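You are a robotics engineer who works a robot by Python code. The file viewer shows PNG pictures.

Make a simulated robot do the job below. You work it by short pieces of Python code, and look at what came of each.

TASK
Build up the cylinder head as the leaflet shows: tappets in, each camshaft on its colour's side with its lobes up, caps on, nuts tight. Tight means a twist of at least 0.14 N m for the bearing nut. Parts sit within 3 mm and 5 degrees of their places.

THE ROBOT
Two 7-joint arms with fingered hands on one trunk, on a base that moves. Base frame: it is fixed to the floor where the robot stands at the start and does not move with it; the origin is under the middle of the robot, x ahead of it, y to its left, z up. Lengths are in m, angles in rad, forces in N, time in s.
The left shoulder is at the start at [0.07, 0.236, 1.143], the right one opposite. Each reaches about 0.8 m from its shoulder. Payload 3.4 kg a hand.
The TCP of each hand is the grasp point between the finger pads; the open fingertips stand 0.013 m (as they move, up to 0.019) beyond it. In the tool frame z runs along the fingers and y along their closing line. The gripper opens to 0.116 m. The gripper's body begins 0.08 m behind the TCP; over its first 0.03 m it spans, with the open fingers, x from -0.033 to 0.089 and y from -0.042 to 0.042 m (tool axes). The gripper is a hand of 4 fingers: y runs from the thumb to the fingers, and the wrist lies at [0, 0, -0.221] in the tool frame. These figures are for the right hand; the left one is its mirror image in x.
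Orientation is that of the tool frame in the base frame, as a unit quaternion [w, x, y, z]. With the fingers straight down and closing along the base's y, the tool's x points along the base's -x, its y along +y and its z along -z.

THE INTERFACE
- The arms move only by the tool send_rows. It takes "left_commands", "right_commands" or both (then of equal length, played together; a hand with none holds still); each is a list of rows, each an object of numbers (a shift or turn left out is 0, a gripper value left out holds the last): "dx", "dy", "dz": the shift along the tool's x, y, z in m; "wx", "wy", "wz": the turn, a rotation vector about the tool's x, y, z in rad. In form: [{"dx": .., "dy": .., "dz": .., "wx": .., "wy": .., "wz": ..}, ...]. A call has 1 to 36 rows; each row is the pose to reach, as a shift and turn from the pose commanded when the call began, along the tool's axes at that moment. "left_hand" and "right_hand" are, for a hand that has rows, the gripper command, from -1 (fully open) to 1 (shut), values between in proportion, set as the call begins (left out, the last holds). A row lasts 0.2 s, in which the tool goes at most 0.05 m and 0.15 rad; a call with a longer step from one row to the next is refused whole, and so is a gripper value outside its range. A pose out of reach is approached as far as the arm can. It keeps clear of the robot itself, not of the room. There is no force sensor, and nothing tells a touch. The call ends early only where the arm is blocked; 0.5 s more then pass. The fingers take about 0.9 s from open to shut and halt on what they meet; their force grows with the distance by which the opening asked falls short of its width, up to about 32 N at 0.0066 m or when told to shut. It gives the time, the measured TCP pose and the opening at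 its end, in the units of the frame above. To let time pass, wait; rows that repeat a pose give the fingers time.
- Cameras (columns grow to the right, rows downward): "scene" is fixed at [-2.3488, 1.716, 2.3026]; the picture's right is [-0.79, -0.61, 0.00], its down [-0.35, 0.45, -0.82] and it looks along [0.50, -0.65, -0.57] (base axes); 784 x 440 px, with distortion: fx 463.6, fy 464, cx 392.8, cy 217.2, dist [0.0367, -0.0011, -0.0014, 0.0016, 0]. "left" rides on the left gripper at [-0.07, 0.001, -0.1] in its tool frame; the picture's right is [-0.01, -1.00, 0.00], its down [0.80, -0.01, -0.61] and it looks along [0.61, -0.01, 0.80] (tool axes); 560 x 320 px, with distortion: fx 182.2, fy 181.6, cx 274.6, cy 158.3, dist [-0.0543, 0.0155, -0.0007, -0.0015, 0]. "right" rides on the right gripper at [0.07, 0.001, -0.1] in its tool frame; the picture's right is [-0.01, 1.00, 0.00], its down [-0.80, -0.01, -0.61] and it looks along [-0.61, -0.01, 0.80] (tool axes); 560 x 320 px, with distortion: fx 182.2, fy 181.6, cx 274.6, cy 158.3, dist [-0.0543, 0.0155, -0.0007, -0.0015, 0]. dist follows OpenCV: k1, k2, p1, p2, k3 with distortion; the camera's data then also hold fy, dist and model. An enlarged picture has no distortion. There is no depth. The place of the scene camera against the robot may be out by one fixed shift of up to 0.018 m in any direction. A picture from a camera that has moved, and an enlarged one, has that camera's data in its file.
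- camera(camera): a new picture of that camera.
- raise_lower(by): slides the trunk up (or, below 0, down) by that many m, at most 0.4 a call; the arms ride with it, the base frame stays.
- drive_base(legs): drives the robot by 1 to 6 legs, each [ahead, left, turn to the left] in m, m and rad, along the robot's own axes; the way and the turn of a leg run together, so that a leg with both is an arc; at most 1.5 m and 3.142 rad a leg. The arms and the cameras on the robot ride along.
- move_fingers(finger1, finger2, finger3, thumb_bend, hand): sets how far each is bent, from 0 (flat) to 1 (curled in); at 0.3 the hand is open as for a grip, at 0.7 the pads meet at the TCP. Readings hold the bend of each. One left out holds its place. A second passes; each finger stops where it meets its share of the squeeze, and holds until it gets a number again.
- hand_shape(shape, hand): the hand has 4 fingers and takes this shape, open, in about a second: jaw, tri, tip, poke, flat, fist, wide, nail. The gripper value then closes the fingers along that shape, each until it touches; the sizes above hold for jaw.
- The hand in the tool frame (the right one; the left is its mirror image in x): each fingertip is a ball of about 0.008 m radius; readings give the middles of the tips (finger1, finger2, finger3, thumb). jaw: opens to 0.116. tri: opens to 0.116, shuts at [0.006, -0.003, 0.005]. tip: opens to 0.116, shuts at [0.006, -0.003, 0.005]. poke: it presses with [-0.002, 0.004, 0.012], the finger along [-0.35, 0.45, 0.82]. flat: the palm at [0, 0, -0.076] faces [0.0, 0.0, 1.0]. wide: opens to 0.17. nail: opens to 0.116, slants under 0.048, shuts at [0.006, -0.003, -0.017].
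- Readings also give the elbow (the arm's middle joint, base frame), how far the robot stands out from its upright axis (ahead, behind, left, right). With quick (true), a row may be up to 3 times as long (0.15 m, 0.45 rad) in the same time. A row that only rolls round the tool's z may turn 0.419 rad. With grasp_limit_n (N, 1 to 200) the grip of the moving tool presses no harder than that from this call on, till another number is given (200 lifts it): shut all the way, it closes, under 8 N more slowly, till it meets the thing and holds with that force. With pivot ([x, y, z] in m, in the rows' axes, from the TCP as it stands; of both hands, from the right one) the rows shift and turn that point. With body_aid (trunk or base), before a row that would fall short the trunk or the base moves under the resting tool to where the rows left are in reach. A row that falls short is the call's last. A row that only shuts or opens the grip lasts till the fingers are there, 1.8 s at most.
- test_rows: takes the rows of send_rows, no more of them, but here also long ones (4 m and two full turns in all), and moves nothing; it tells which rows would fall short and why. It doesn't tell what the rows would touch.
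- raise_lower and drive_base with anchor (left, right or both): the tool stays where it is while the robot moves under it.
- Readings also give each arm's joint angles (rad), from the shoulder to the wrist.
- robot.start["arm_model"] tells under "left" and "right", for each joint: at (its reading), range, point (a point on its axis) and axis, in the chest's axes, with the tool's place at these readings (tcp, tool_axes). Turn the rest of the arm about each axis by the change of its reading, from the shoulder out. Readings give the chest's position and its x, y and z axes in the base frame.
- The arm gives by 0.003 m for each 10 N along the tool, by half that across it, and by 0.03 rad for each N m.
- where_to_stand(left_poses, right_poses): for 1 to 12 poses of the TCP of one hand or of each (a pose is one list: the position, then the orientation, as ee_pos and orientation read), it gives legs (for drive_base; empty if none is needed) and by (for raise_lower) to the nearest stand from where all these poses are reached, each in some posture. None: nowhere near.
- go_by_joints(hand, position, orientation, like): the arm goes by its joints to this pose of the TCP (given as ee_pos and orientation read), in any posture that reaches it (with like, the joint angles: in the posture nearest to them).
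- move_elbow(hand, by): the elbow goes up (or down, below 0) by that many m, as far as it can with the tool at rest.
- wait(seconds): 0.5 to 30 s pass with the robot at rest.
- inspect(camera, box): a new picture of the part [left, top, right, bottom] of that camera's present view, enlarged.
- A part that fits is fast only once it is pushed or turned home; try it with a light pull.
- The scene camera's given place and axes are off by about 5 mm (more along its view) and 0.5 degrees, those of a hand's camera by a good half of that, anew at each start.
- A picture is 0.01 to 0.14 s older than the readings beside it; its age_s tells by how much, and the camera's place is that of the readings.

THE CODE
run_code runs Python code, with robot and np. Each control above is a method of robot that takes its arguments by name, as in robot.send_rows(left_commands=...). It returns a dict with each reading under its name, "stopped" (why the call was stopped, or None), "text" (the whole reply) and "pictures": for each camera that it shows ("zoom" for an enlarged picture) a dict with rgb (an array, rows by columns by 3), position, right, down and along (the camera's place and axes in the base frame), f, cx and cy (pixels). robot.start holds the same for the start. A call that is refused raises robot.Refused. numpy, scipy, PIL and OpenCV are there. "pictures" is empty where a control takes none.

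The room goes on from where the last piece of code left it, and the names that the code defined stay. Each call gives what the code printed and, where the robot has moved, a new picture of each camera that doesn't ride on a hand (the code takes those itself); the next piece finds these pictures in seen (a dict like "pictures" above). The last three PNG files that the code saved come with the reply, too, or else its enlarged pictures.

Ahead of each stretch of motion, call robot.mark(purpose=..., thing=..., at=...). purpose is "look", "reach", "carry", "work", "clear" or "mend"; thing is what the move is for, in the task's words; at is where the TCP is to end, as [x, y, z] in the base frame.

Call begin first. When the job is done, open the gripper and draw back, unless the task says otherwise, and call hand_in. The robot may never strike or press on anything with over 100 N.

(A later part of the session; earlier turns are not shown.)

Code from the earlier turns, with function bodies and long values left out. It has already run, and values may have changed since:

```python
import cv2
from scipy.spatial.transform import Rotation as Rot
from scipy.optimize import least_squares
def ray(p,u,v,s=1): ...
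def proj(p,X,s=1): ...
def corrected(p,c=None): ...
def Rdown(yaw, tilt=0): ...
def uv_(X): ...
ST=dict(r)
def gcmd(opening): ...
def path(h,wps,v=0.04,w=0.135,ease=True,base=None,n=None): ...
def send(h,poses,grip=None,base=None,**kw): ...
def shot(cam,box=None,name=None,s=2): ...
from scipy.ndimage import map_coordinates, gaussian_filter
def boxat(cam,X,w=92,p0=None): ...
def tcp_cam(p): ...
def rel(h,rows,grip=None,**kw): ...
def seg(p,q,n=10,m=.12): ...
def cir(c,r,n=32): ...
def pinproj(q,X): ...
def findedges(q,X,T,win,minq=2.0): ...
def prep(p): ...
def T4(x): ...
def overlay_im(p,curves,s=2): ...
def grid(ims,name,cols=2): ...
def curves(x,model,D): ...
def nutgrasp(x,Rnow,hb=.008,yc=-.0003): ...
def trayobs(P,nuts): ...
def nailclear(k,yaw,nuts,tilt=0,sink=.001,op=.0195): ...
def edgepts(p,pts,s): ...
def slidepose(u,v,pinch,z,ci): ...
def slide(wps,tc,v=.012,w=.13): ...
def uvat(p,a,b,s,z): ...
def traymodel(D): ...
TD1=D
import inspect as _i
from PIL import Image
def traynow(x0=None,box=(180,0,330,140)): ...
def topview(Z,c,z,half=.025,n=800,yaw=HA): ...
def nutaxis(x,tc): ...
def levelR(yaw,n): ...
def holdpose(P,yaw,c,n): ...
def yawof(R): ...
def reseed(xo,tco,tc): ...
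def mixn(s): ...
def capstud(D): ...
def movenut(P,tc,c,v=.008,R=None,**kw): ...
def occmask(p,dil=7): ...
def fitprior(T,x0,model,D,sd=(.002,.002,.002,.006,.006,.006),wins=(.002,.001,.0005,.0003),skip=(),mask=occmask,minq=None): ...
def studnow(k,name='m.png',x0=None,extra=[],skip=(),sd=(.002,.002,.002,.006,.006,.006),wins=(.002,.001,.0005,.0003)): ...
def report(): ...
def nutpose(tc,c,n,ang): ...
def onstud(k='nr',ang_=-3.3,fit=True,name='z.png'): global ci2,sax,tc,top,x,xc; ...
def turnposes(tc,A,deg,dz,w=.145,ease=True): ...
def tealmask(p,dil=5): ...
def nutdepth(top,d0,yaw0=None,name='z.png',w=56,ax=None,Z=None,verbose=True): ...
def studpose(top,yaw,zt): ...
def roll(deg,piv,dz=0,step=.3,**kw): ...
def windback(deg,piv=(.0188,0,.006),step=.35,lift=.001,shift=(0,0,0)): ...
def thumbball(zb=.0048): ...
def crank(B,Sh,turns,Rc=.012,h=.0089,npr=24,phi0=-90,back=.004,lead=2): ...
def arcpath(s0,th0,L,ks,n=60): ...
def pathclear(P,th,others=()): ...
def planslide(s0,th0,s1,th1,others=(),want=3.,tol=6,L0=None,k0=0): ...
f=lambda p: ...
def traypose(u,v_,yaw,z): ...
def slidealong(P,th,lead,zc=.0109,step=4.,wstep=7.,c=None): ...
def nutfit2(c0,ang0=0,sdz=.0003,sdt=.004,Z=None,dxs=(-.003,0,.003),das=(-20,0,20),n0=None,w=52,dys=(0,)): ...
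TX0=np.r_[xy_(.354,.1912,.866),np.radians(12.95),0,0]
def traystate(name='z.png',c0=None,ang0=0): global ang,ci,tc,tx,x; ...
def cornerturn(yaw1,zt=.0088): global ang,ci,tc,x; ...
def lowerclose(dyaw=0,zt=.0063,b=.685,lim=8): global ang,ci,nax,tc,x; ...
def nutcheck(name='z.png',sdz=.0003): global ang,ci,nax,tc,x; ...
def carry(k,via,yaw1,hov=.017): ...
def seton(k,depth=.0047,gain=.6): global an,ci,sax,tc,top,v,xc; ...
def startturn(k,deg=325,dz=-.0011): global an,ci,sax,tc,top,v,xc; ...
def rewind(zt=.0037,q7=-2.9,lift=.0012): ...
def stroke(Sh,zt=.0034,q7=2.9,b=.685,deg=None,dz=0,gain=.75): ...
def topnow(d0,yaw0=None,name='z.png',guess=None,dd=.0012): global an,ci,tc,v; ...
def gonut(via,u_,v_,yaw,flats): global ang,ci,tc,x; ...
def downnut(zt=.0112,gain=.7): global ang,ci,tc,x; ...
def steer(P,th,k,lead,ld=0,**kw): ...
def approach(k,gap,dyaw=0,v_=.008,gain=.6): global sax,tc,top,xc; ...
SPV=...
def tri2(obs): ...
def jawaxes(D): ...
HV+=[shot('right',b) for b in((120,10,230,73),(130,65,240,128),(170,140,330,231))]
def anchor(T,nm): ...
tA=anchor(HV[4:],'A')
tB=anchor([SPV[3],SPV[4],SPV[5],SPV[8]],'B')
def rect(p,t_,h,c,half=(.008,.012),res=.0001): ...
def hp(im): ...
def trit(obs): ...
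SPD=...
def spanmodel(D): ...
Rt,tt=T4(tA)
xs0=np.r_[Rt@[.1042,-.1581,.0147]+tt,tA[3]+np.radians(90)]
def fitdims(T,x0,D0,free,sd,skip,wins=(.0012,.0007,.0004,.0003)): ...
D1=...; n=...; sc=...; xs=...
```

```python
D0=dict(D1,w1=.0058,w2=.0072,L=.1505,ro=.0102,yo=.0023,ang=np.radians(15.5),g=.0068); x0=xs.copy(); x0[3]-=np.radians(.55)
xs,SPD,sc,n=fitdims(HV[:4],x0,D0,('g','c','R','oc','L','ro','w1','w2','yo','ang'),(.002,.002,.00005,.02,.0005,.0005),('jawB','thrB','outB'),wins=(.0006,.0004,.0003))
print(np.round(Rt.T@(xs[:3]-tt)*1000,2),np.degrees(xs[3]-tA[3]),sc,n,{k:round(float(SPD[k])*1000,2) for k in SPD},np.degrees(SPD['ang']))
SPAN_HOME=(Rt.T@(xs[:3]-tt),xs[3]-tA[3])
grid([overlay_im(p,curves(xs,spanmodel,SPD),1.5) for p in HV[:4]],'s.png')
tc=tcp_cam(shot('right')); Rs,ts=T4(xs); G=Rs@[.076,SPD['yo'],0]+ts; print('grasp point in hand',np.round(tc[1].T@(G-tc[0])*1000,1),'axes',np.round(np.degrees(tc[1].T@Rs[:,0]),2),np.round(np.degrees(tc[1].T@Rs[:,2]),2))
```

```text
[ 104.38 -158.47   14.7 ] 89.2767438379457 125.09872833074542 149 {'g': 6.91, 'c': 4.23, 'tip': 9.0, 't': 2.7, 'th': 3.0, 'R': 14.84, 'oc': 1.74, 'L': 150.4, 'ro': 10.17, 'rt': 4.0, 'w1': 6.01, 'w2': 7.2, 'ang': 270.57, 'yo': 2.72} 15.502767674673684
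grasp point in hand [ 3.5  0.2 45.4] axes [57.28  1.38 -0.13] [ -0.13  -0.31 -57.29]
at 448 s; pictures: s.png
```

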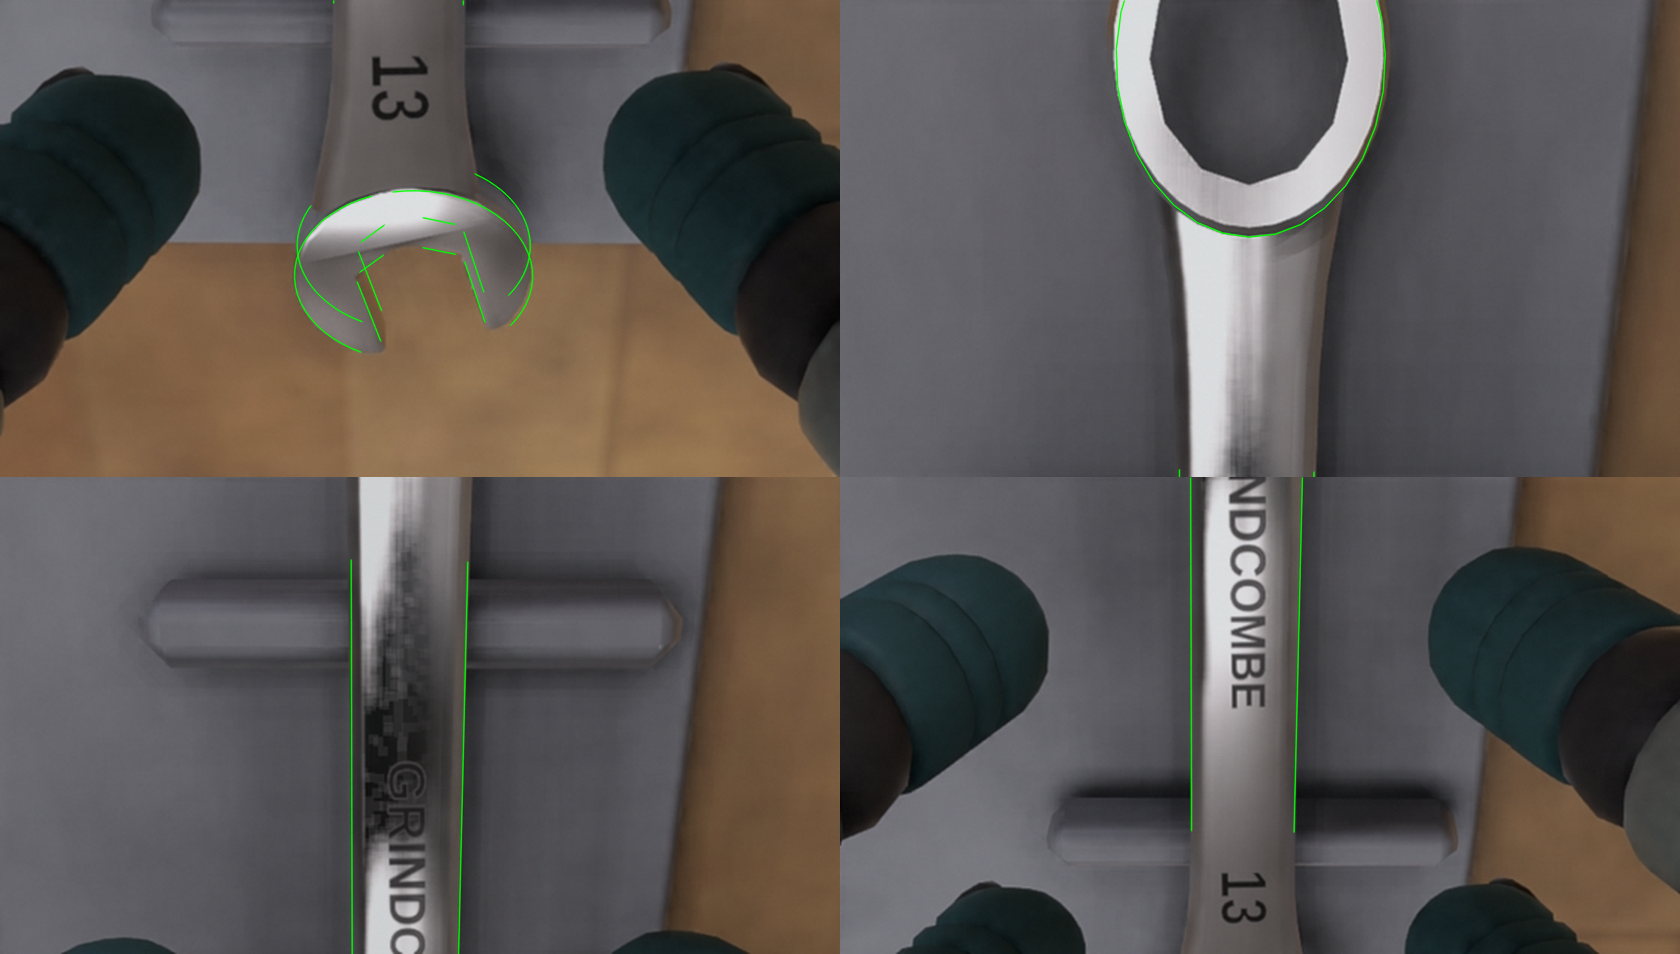

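```python
def spanviews(xs,p0=None):
    p0=p0 or shot('right'); R,t=T4(xs); T=[]
    for X,w in (((-.003,0,0),64),((.05,.002,0),90),((.095,.002,0),110),((.135,.002,0),110)):
        c=R@np.array(X)+t; q=proj(corrected(p0),np.atleast_2d(c),1)[0]
        if 5<q[0]<555 and 5<q[1]<262: T.append(shot('right',boxat('right',c,w=w,p0=p0)))
    return T
def spanhand(xs,tc): R,t=T4(xs); return tc[1].T@(t-tc[0]),tc[1].T@R
def shprint(SH): print('jaw in hand',np.round(SH[0]*1000,2),'handle dir y,z deg',np.round(np.degrees(SH[1][1:,0]),2),'roll deg',round(float(np.degrees(SH[1][1,2])),2),'grasp pt',np.round((SH[0]+SH[1]@[.076,SPD['yo'],0])*1000,1))
Rg=Rdown(xs[3]+np.pi); tg=(G-Rg@[0,0,.0058],Rg)
robot.mark(purpose='reach',thing='spanner',at=[float(a) for a in tg[0]])
send('right',path('right',[tg],v=.014,base=tc),base=tc,grip=gcmd(.026))
T=[shot('right',b) for b in((60,0,200,80),(90,50,230,130),(170,150,330,241))]; tA=anchor(T,'A'); Rt,tt=T4(tA)
x0=np.r_[Rt@SPAN_HOME[0]+tt,tA[3]+SPAN_HOME[1]]; V=spanviews(x0)
xs,_,sc,n=fitdims(V,x0,SPD,(),(.002,.002,.002,.02,.003,.003),('jawB','thrB','outB'),wins=(.001,.0006,.0004,.0003)); tc=tcp_cam(shot('right'))
print(sc,n); shprint(spanhand(x0,tc)); shprint(spanhand(xs,tc)); print(ST['right_fingertips'])
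grid([overlay_im(p,curves(xs,spanmodel,SPD),1.4) for p in V],'s.png')
```

```text
A [0.3545 0.1923 0.8662] [12.75  0.06 -0.26] [167, 167, 167, 87, 82] 194
108.50369769467503 149
jaw in hand [-77.54   1.75   5.97] handle dir y,z deg [ 0.16 -0.17] roll deg 0.17 grasp pt [-1.5 -0.8  5.7]
jaw in hand [-76.92   1.71   6.16] handle dir y,z deg [ 0.09 -0.15] roll deg 0.28 grasp pt [-0.9 -0.9  5.9]
[[0.0192, 0.0211, 0.0047], [-0.0197, 0.0213, 0.0034], [-0.0186, -0.0208, 0.0035], [0.0194, -0.0207, 0.0036]]
at 449 s; pictures: scene, s.png
```

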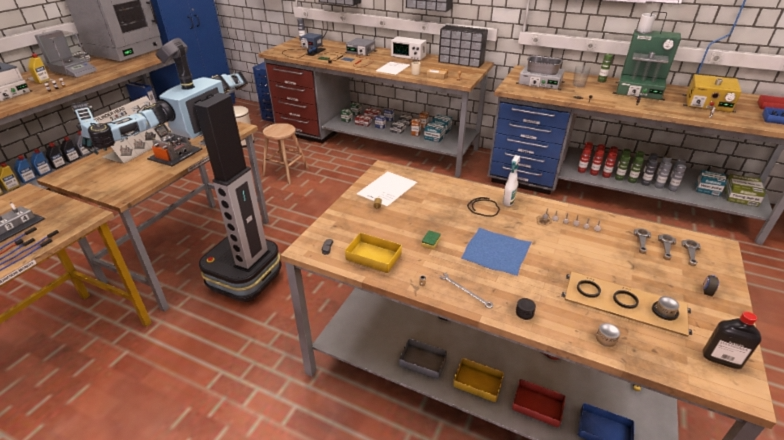

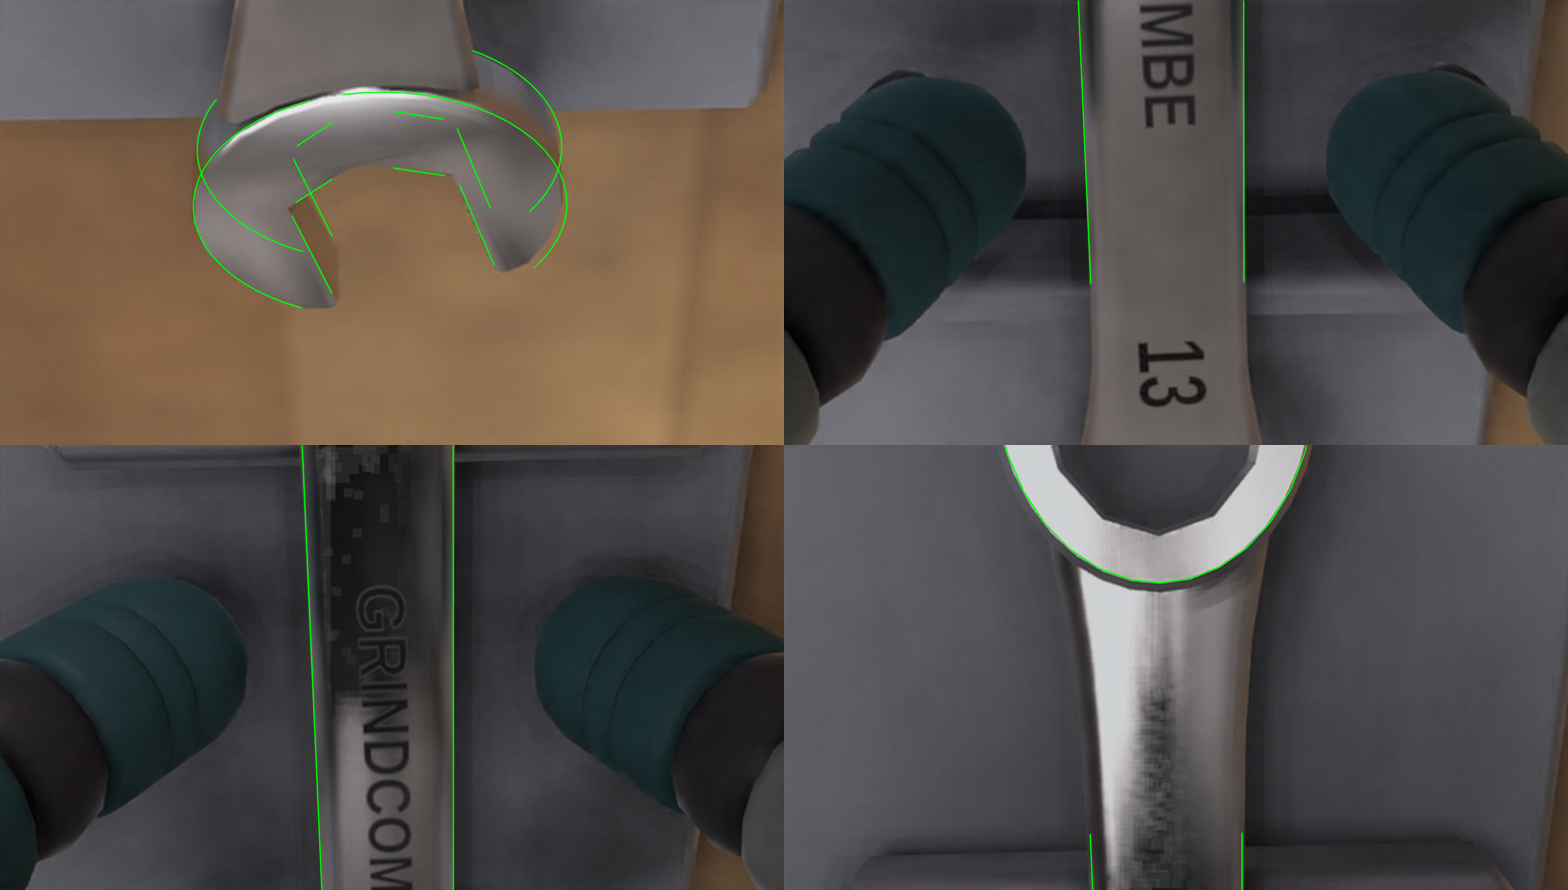

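```python
robot.mark(purpose='reach',thing='spanner',at=[float(a) for a in tc[0]+tc[1]@[0,-.0005,.001]])
rel('right',[(0,-.0005,.001,0,0,0)])
def spannow(SH,name='s.png',sd=(.002,.002,.002,.02,.02,.05),wins=(.001,.0006,.0004,.0003),verbose=True):
    p0=shot('right'); tc=tcp_cam(p0); Rn=tc[1]@SH[1]; yaw=np.arctan2(Rn[1,0],Rn[0,0])
    for _ in range(6):
        w=Rot.from_matrix(Rot.from_euler('z',-yaw).as_matrix()@Rn).as_rotvec(); yaw+=w[2]
    x0=np.r_[tc[0]+tc[1]@SH[0],yaw,w[:2]]; V=spanviews(x0,p0); sd=np.array(sd)[[0,1,2,3,5,4]]
    xs,_,sc,n=fitdims(V,x0,SPD,(),sd,('jawB','thrB','outB'),wins=wins); S2=spanhand(xs,tc)
    if verbose: print('score',round(sc),n,end=' '); shprint(S2)
    if name: grid([overlay_im(p,curves(xs,spanmodel,SPD),1.4) for p in V],name)
    return S2,xs,tc
SH0=spanhand(xs,tc); SH0=(SH0[0]-[0,-.0005,.001],SH0[1])
SH,xs,tc=spannow(SH0,name=None,sd=(.002,.002,.002,.02,.003,.003))
gz=(SH[0]+SH[1]@[.076,SPD['yo'],0])[2]
if .0038<gz<.0055:
    rel('right',[(0,0,0,0,0,0)],grip=1.); print(ST['right_opening'],ST['right_fingertips'],ST['time_s'])
    SH,xs,tc=spannow(SH)
```

```text
score 112 152 jaw in hand [-76.73   1.92   5.74] handle dir y,z deg [ 0.   -0.13] roll deg 0.36 grasp pt [-0.7 -0.8  5.6]
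at 450 s; pictures: scene, 1841_zoom.png, 1842_zoom.png, 1843_zoom.png
```

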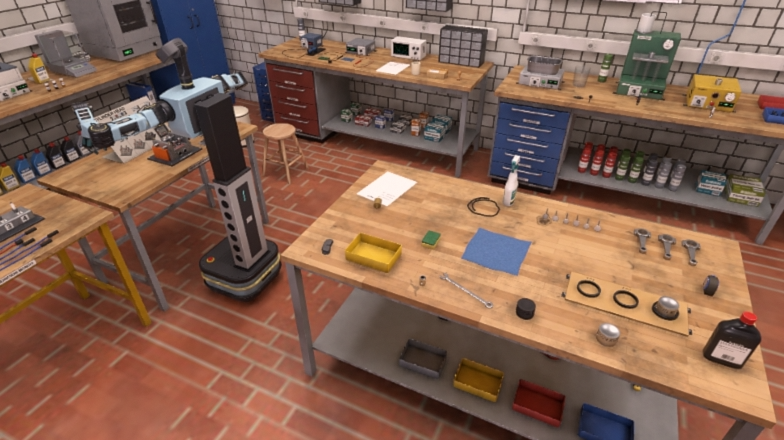

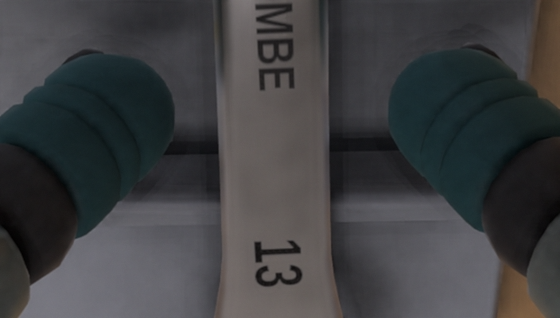

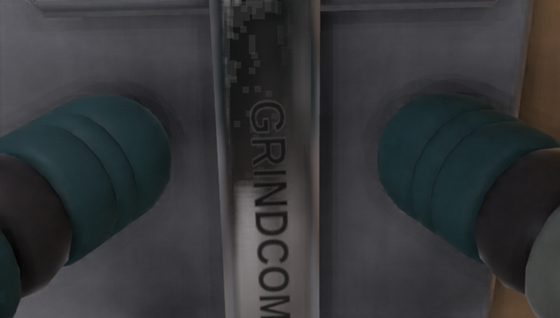

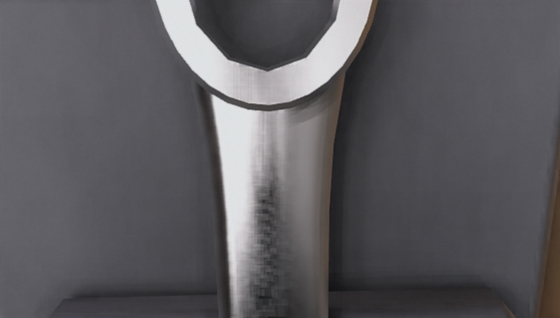

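```python
rel('right',[(0,-.0004,.0009,0,0,0)])
SH,xs,tc=spannow((SH[0]-[0,-.0004,.0009],SH[1]),name=None,sd=(.002,.002,.002,.02,.003,.003))
gz=(SH[0]+SH[1]@[.076,SPD['yo'],0])[2]
if .0036<gz<.0054:
    rel('right',[(0,0,0,0,0,0)],grip=1.); print(ST['right_opening'],ST['right_fingertips'],ST['time_s'])
    SH,xs,tc=spannow(SH)
```

```text
score 106 144 jaw in hand [-76.97   2.23   4.27] handle dir y,z deg [-0.   -0.12] roll deg 0.43 grasp pt [-1.  -0.5  4.1]
0.0099 [[0.0186, 0.0073, 0.0023], [-0.019, 0.0054, 0.0023], [-0.0196, -0.0033, -0.0006], [0.019, -0.0012, -0.0005]] 452.0
score 21 27 jaw in hand [-78.01   2.39   4.44] handle dir y,z deg [0.11 0.66] roll deg -0.65 grasp pt [-2.  -0.2  5.3]
at 452 s; pictures: scene, s.png
```

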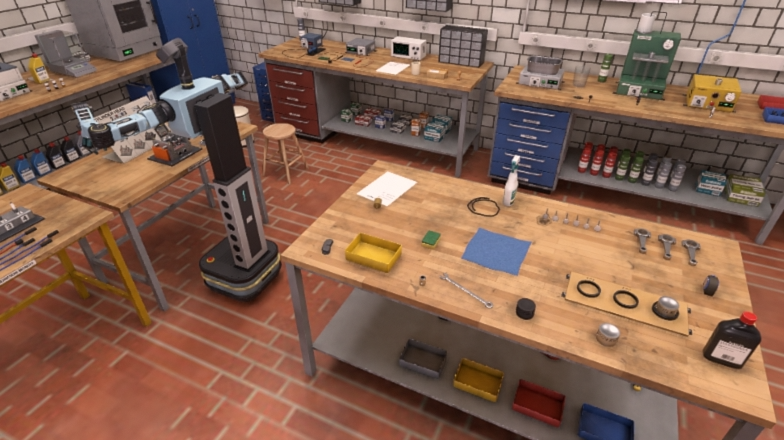

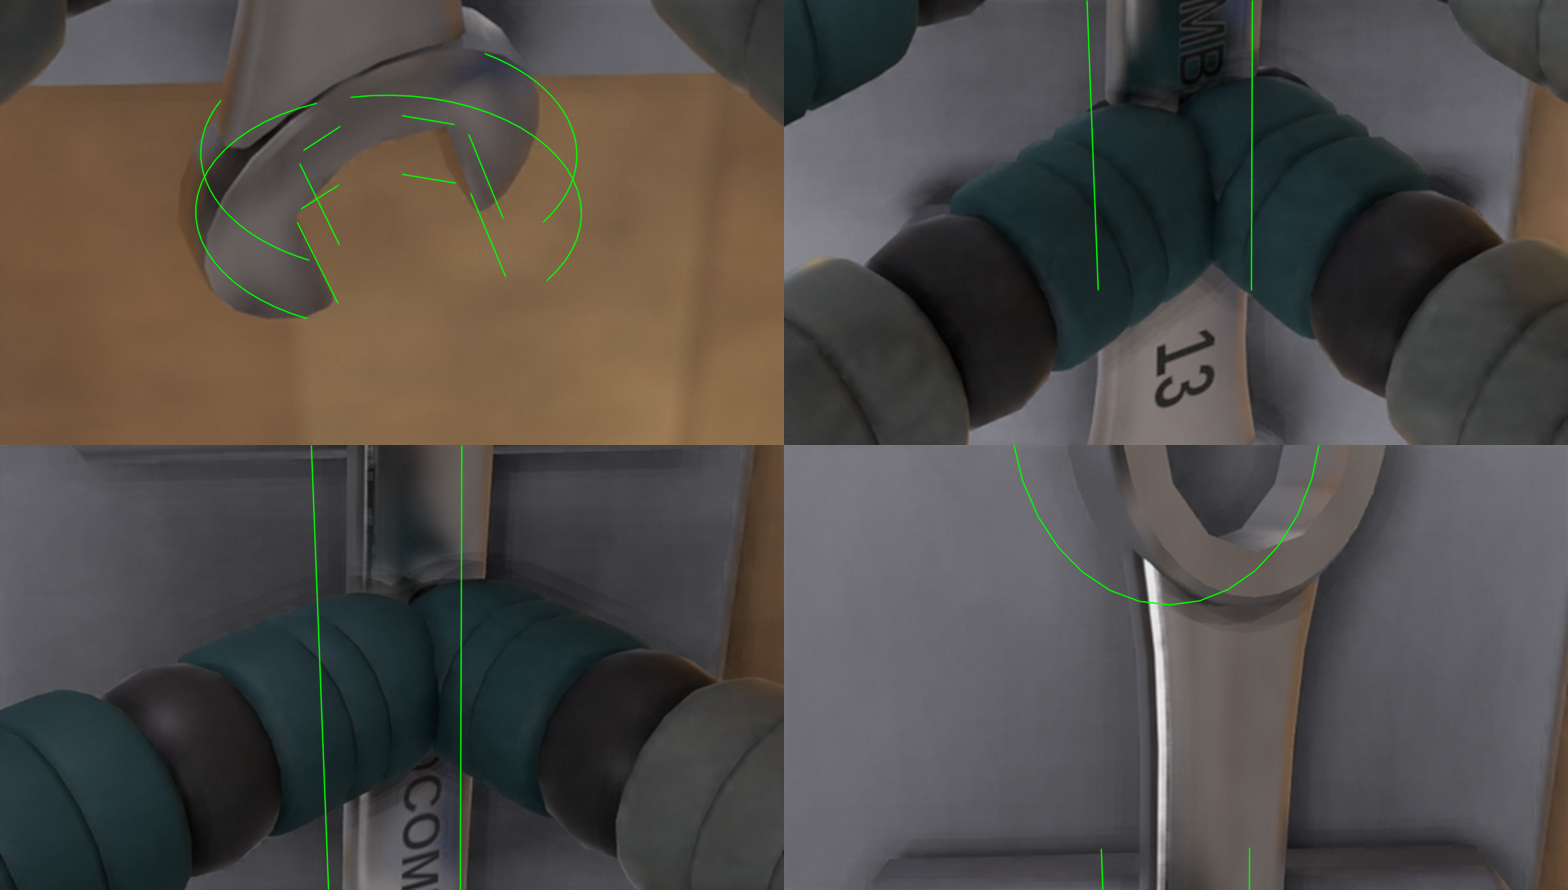

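```python
T=[shot('right',b) for b in((60,0,200,80),(90,50,230,130),(170,150,330,241))]; tA2=anchor(T,'A'); Rt,tt=T4(tA2); tc=tcp_cam(shot('right'))
x0=np.r_[Rt@SPAN_HOME[0]+tt,tA2[3]+SPAN_HOME[1]]; print('home in hand now'); shprint(spanhand(x0,tc))
best=None
for roll_ in (20,28,36):
  for yw in (0,1.5,3):
    S0=spanhand(x0,tc); Rr=Rot.from_rotvec([0,0,np.radians(yw)]).as_matrix()@S0[1]@Rot.from_rotvec([np.radians(roll_),0,0]).as_matrix(); S0=(S0[0]+[0,-.001,-.001],Rr)
    p0=shot('right'); Rn=tc[1]@S0[1]; yaw=np.arctan2(Rn[1,0],Rn[0,0])
    for _ in range(6):
        w=Rot.from_matrix(Rot.from_euler('z',-yaw).as_matrix()@Rn).as_rotvec(); yaw+=w[2]
    xx=np.r_[tc[0]+tc[1]@S0[0],yaw,w[:2]]
    if best is None: V=spanviews(xx,p0)
    try: r=fitdims(V,xx,SPD,(),(.003,.003,.003,.05,.2,.03),('jawB','thrB','outB','hand'),wins=(.002,.001,.0006,.0004))
    except Exception as e: continue
    if best is None or r[2]>best[2]: best=r
print(best[2:]); shprint(spanhand(best[0],tc))
grid([overlay_im(p,curves(best[0],spanmodel,SPD),1.4) for p in V],'s.png'); shot('right',name='r0.png')
```

```text
A [0.3545 0.1925 0.8664] [12.78  0.18 -0.27] [151, 151, 151, 90, 63] 177
home in hand now
jaw in hand [-78.26   2.63   7.97] handle dir y,z deg [ 0.2  -0.05] roll deg 0.36 grasp pt [-2.3  0.2  7.9]
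(80.43977565730023, 95)
jaw in hand [-79.95   0.18   8.59] handle dir y,z deg [2.24 0.54] roll deg 26.17 grasp pt [-3.9  0.7  8.1]
at 452 s; pictures: s.png, r0.png
```

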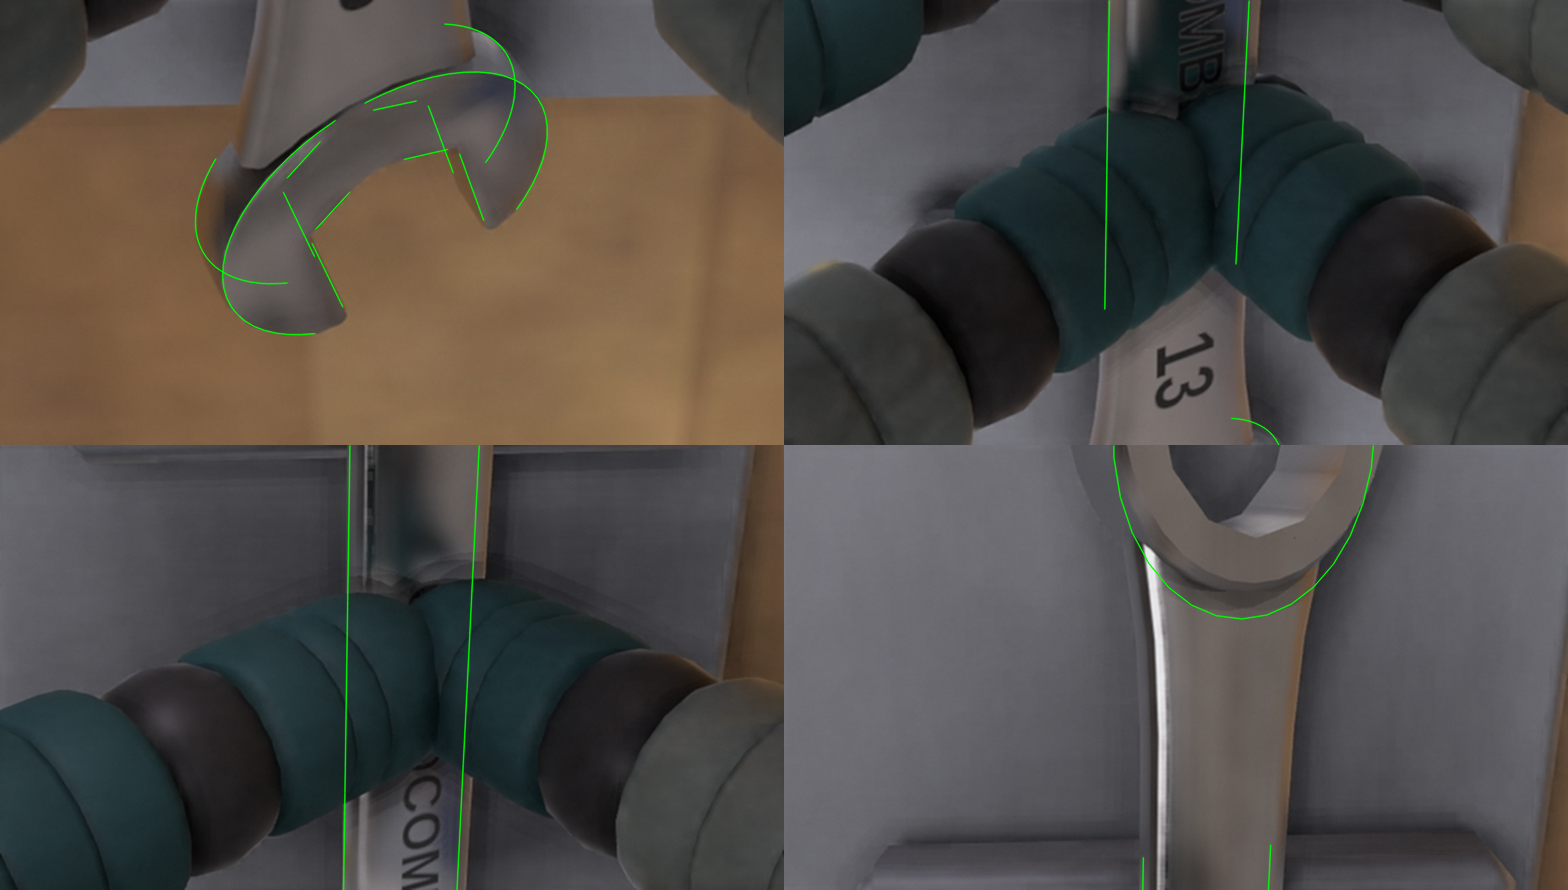

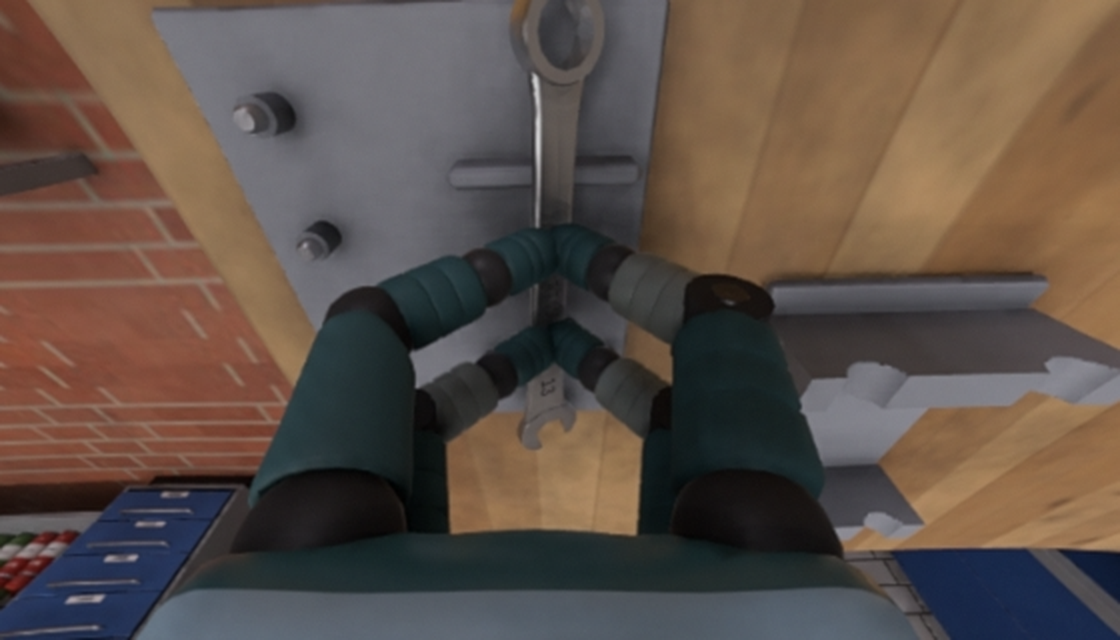

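```python
robot.mark(purpose='mend',thing='spanner',at=[float(a) for a in tc[0]])
rel('right',[(0,0,0,0,0,0)],grip=gcmd(.024),grasp_limit_n=12); print(ST['right_opening'],ST['right_fingertips'],ST['time_s'])
tc=tcp_cam(shot('right')); best=None; V=None
for yw in (0,1,2,3):
  for dy in (0,.0015):
    S0=(np.array([-.078,.001+dy,.0045]),Rot.from_rotvec([0,0,np.radians(yw)]).as_matrix()@np.diag([1.,-1,-1])); Rn=tc[1]@S0[1]; xx=np.r_[tc[0]+tc[1]@S0[0],np.arctan2(Rn[1,0],Rn[0,0]),0,0]
    V=V or spanviews(xx)
    r=fitdims(V,xx,SPD,(),(.003,.003,.003,.05,.005,.005),('jawB','thrB','outB'),wins=(.002,.001,.0006,.0004))
    if best is None or r[2]>best[2]: best=r
xs=best[0]; print(best[2:]); SH=spanhand(xs,tc); shprint(SH)
grid([overlay_im(p,curves(xs,spanmodel,SPD),1.4) for p in V],'s.png')
```

```text
0.0236 [[0.0194, 0.0197, 0.0047], [-0.0187, 0.0196, 0.0055], [-0.0186, -0.021, 0.0042], [0.0185, -0.0205, 0.0051]] 453.2
(104.57831385659377, 148)
jaw in hand [-77.07  -0.8    4.3 ] handle dir y,z deg [ 2.39 -0.07] roll deg 0.81 grasp pt [-1.  -0.3  4.2]
at 453 s; pictures: scene, s.png
```

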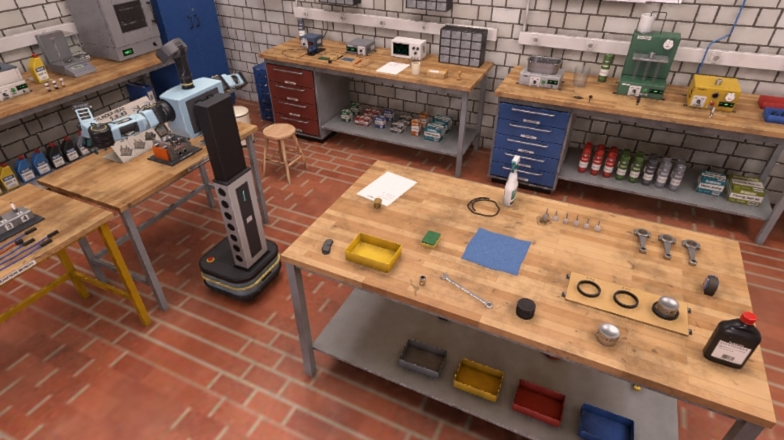

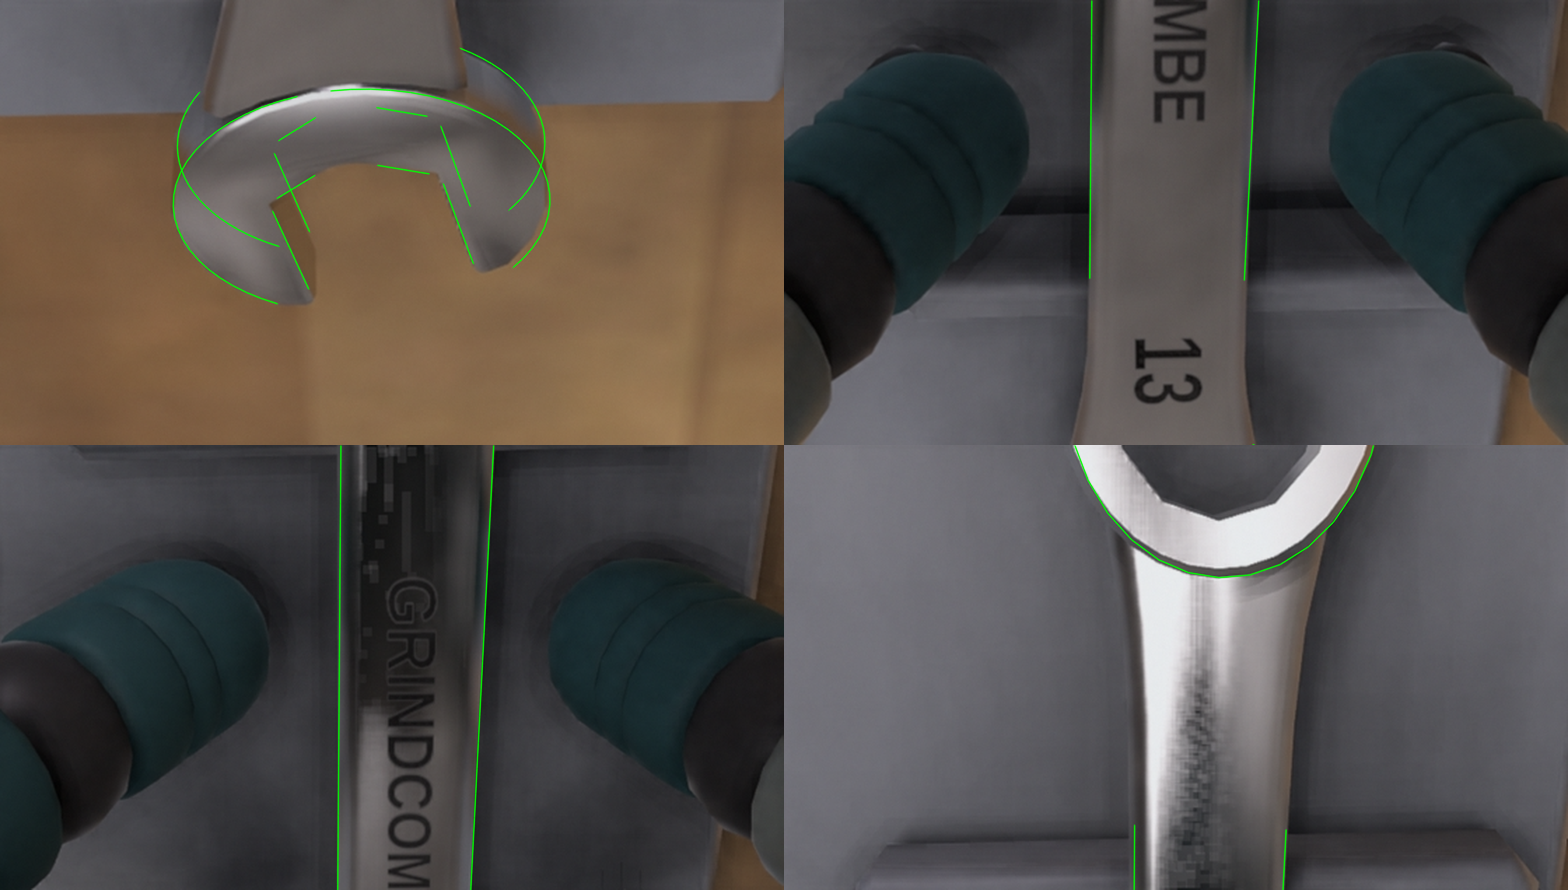

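```python
robot.mark(purpose='reach',thing='spanner',at=[float(a) for a in tc[0]])
rel('right',[(0,0,0,0,0,0)],grip=gcmd(.009),grasp_limit_n=12); print(ST['right_opening'],ST['right_fingertips'],ST['time_s'])
def spanfind(SH,dyaws=(0,),rolls=(0,),name='s.png',**kw):
    p0=shot('right'); tc=tcp_cam(p0); best=None; V=None; G0=SH[0]+SH[1]@[.076,SPD['yo'],0]
    for yw in dyaws:
        for rl in rolls:
            R=Rot.from_rotvec([0,0,np.radians(yw)]).as_matrix()@SH[1]@Rot.from_rotvec([np.radians(rl),0,0]).as_matrix(); Rn=tc[1]@R; yaw=np.arctan2(Rn[1,0],Rn[0,0])
            for _ in range(6):
                w=Rot.from_matrix(Rot.from_euler('z',-yaw).as_matrix()@Rn).as_rotvec(); yaw+=w[2]
            xx=np.r_[tc[0]+tc[1]@(G0-R@[.076,SPD['yo'],0]),yaw,w[:2]]; V=V or spanviews(xx,p0)
            try: r=fitdims(V,xx,SPD,(),kw.get('sd',(.002,.002,.002,.05,.15,.03)),('jawB','thrB','outB'),wins=kw.get('wins',(.0015,.0008,.0005,.0003)))
            except Exception as e: continue
            if best is None or r[2]>best[2]: best=r
    S2=spanhand(best[0],tc); print('score',round(best[2]),best[3],end=' '); shprint(S2)
    if name: grid([overlay_im(p,curves(best[0],spanmodel,SPD),1.4) for p in V],name)
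    return S2,best[0],tc
SH,xs,tc=spanfind(SH,dyaws=(0,-1.2,-2.4),rolls=(0,-8,8))
```

```text
0.0098 [[0.0183, 0.0133, 0.0042], [-0.0194, 0.0134, 0.0039], [-0.0184, -0.0119, 0.0053], [0.0196, -0.0113, 0.0042]] 454.5
score 86 122 jaw in hand [-76.77   2.12   4.32] handle dir y,z deg [ 0.92 -0.24] roll deg 5.5 grasp pt [-0.7  0.6  3.7]
at 454 s; pictures: scene, s.png
```

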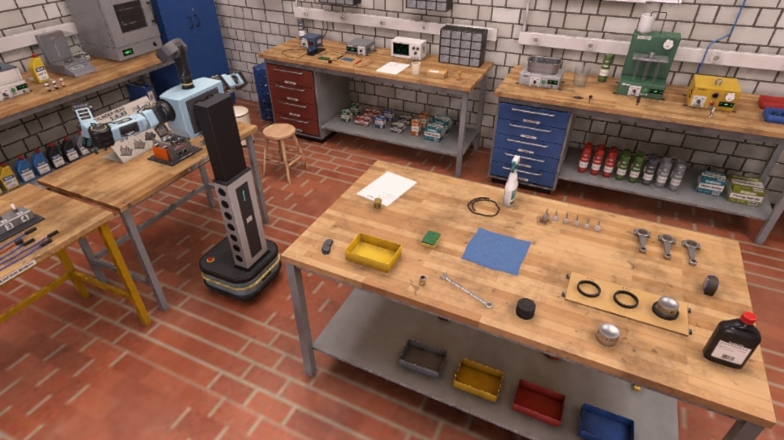

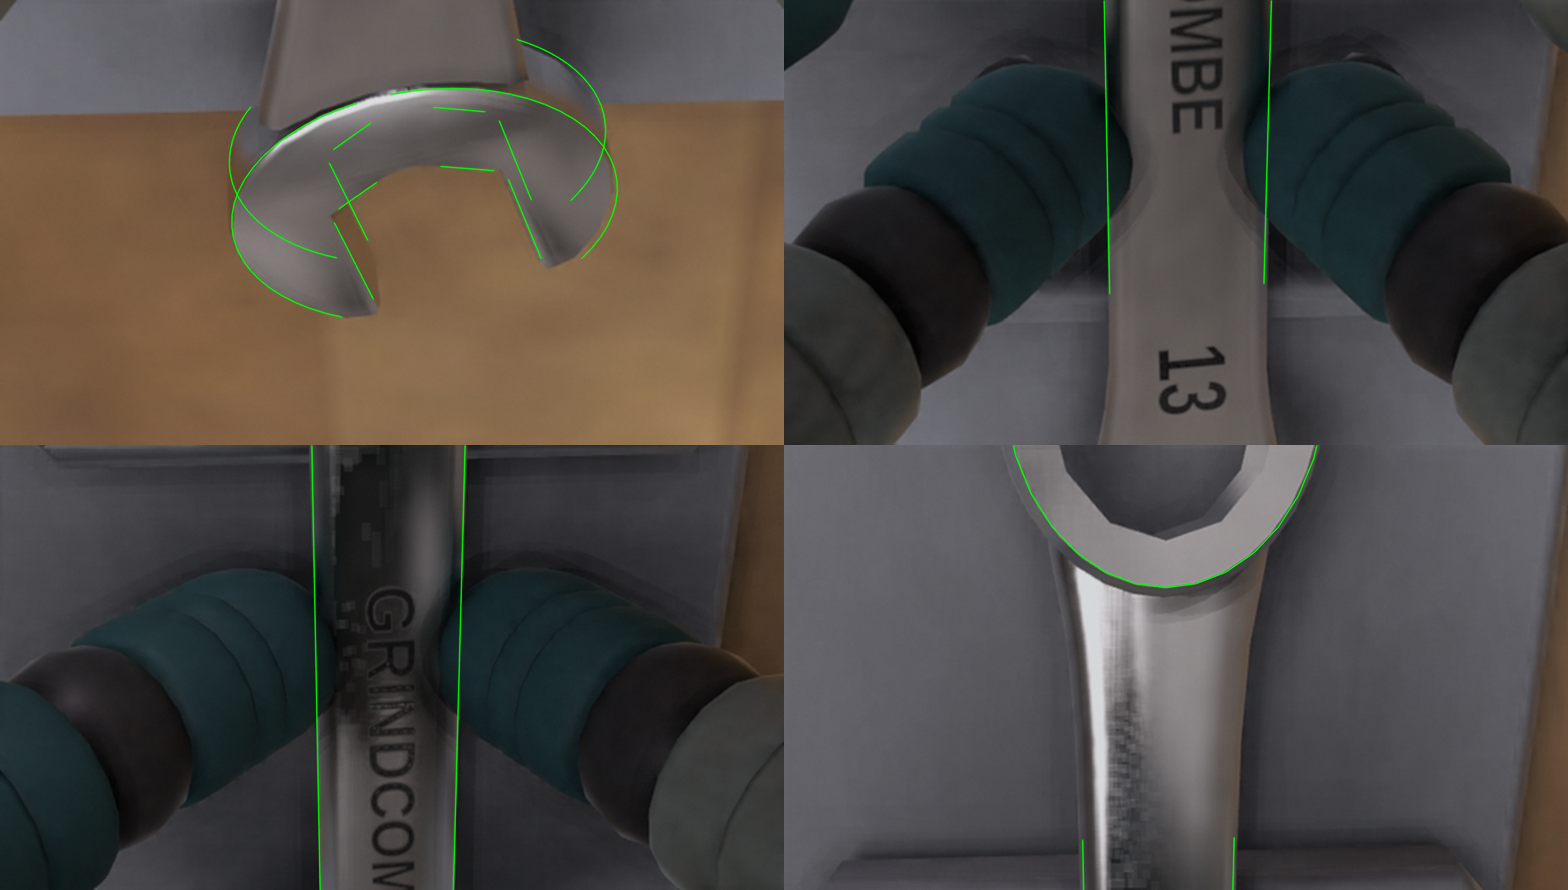

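```python
robot.mark(purpose='carry',thing='spanner',at=[float(a) for a in tc[0]+[0,0,.006]])
rel('right',[(0,0,-.002,0,0,0),(0,0,-.006,0,0,0)]); print(ST['right_opening'],ST['right_fingertips'],ST['time_s'])
SH,xs,tc=spanfind(SH,rolls=(0,-8,8,16))
```

```text
0.01 [[0.0188, 0.0066, 0.0013], [-0.0185, 0.0069, 0.0012], [-0.0188, -0.0078, 0.0023], [0.019, -0.0068, 0.0024]] 455.5
score 15 18 jaw in hand [-77.1    3.95   4.28] handle dir y,z deg [0.71 0.02] roll deg 6.44 grasp pt [-1.1  2.2  4. ]
at 456 s; pictures: scene, s.png
```

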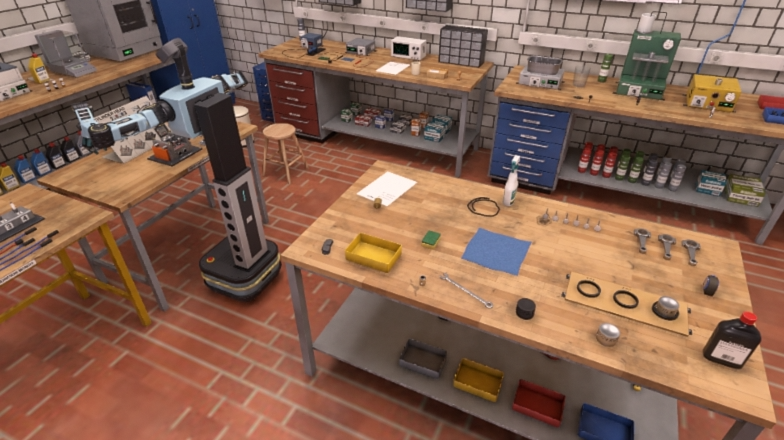

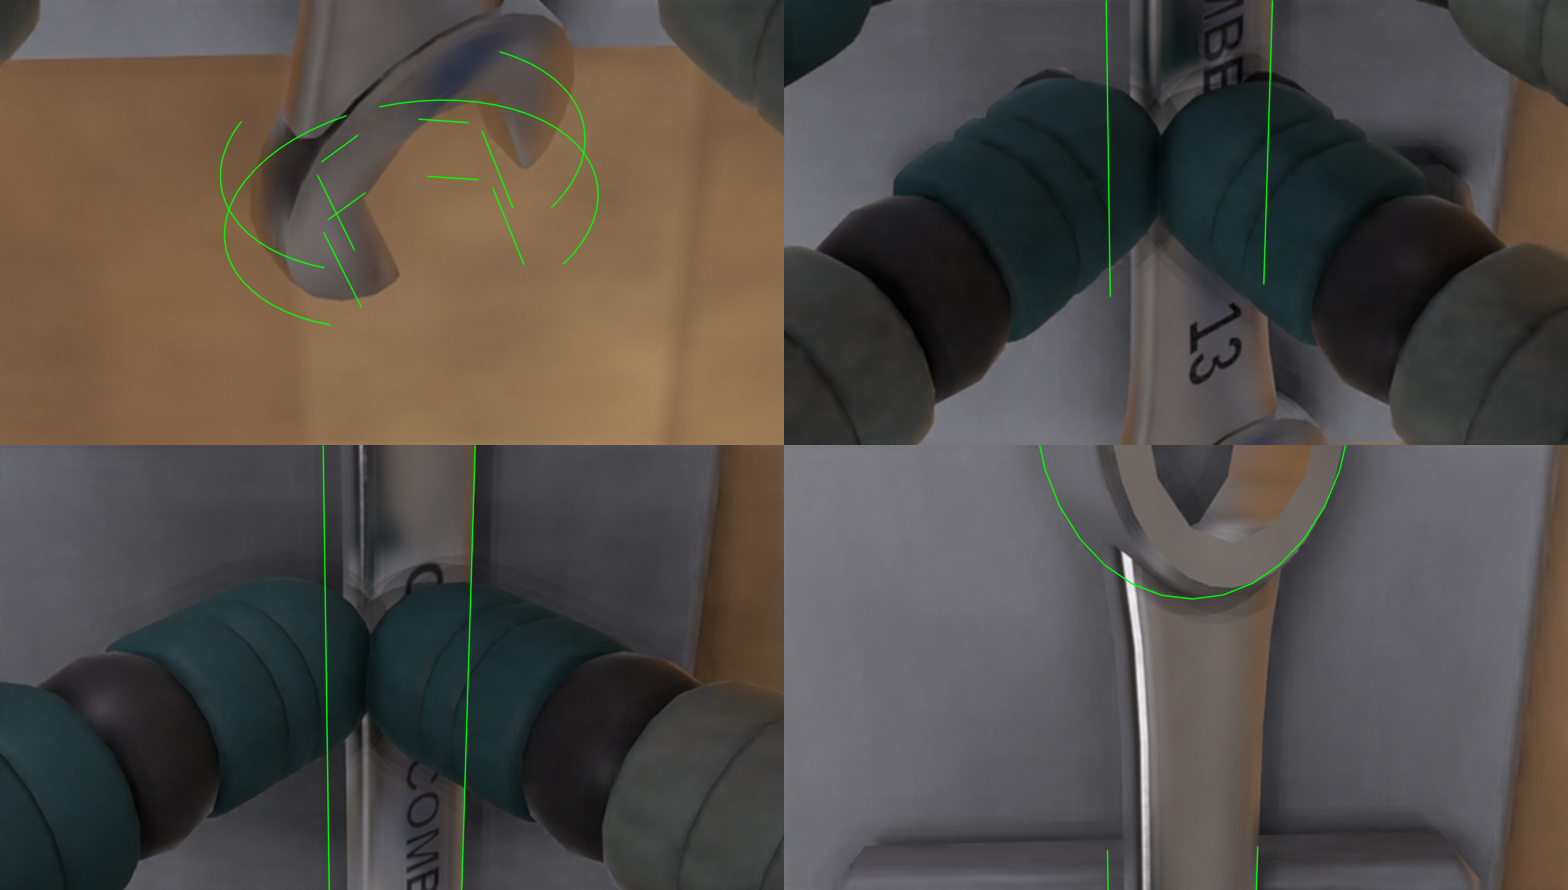

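```python
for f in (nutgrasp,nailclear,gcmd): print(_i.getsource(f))
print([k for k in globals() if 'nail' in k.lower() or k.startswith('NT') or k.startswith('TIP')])
S0=(np.array([-.078,.002,.010]),SH[1]); SH2,xs,tc=spanfind(S0,rolls=(22,30,38),dyaws=(-1,0,1),sd=(.003,.003,.003,.05,.2,.03),wins=(.002,.001,.0006,.0004))
T=[shot('right',b) for b in((60,0,200,80),(90,50,230,130),(170,150,330,241))]; tA2=anchor(T,'A'); Rt,tt=T4(tA2); Rs,ts=T4(xs); print('handle centre over tray',np.round(Rt.T@(Rs@[.076,SPD['yo'],0]+ts-tt)*1000,1))
```

```text
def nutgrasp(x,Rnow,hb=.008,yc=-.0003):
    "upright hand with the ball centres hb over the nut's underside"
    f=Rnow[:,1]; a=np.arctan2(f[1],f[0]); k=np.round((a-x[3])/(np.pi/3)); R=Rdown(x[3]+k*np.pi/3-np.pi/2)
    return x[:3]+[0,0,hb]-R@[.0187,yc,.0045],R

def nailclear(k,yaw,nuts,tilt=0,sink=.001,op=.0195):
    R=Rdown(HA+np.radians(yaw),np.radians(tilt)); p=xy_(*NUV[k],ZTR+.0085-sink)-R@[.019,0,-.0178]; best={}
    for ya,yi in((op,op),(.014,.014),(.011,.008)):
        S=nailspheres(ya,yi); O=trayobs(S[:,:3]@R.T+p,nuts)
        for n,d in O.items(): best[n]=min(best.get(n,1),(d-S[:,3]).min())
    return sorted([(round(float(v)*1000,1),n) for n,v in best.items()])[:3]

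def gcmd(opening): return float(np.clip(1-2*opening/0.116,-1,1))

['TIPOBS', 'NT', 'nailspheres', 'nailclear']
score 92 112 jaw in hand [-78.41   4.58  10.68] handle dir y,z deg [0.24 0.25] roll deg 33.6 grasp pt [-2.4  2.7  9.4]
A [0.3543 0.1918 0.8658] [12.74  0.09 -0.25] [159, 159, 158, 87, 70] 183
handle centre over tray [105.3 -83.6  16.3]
at 456 s; pictures: s.png
```

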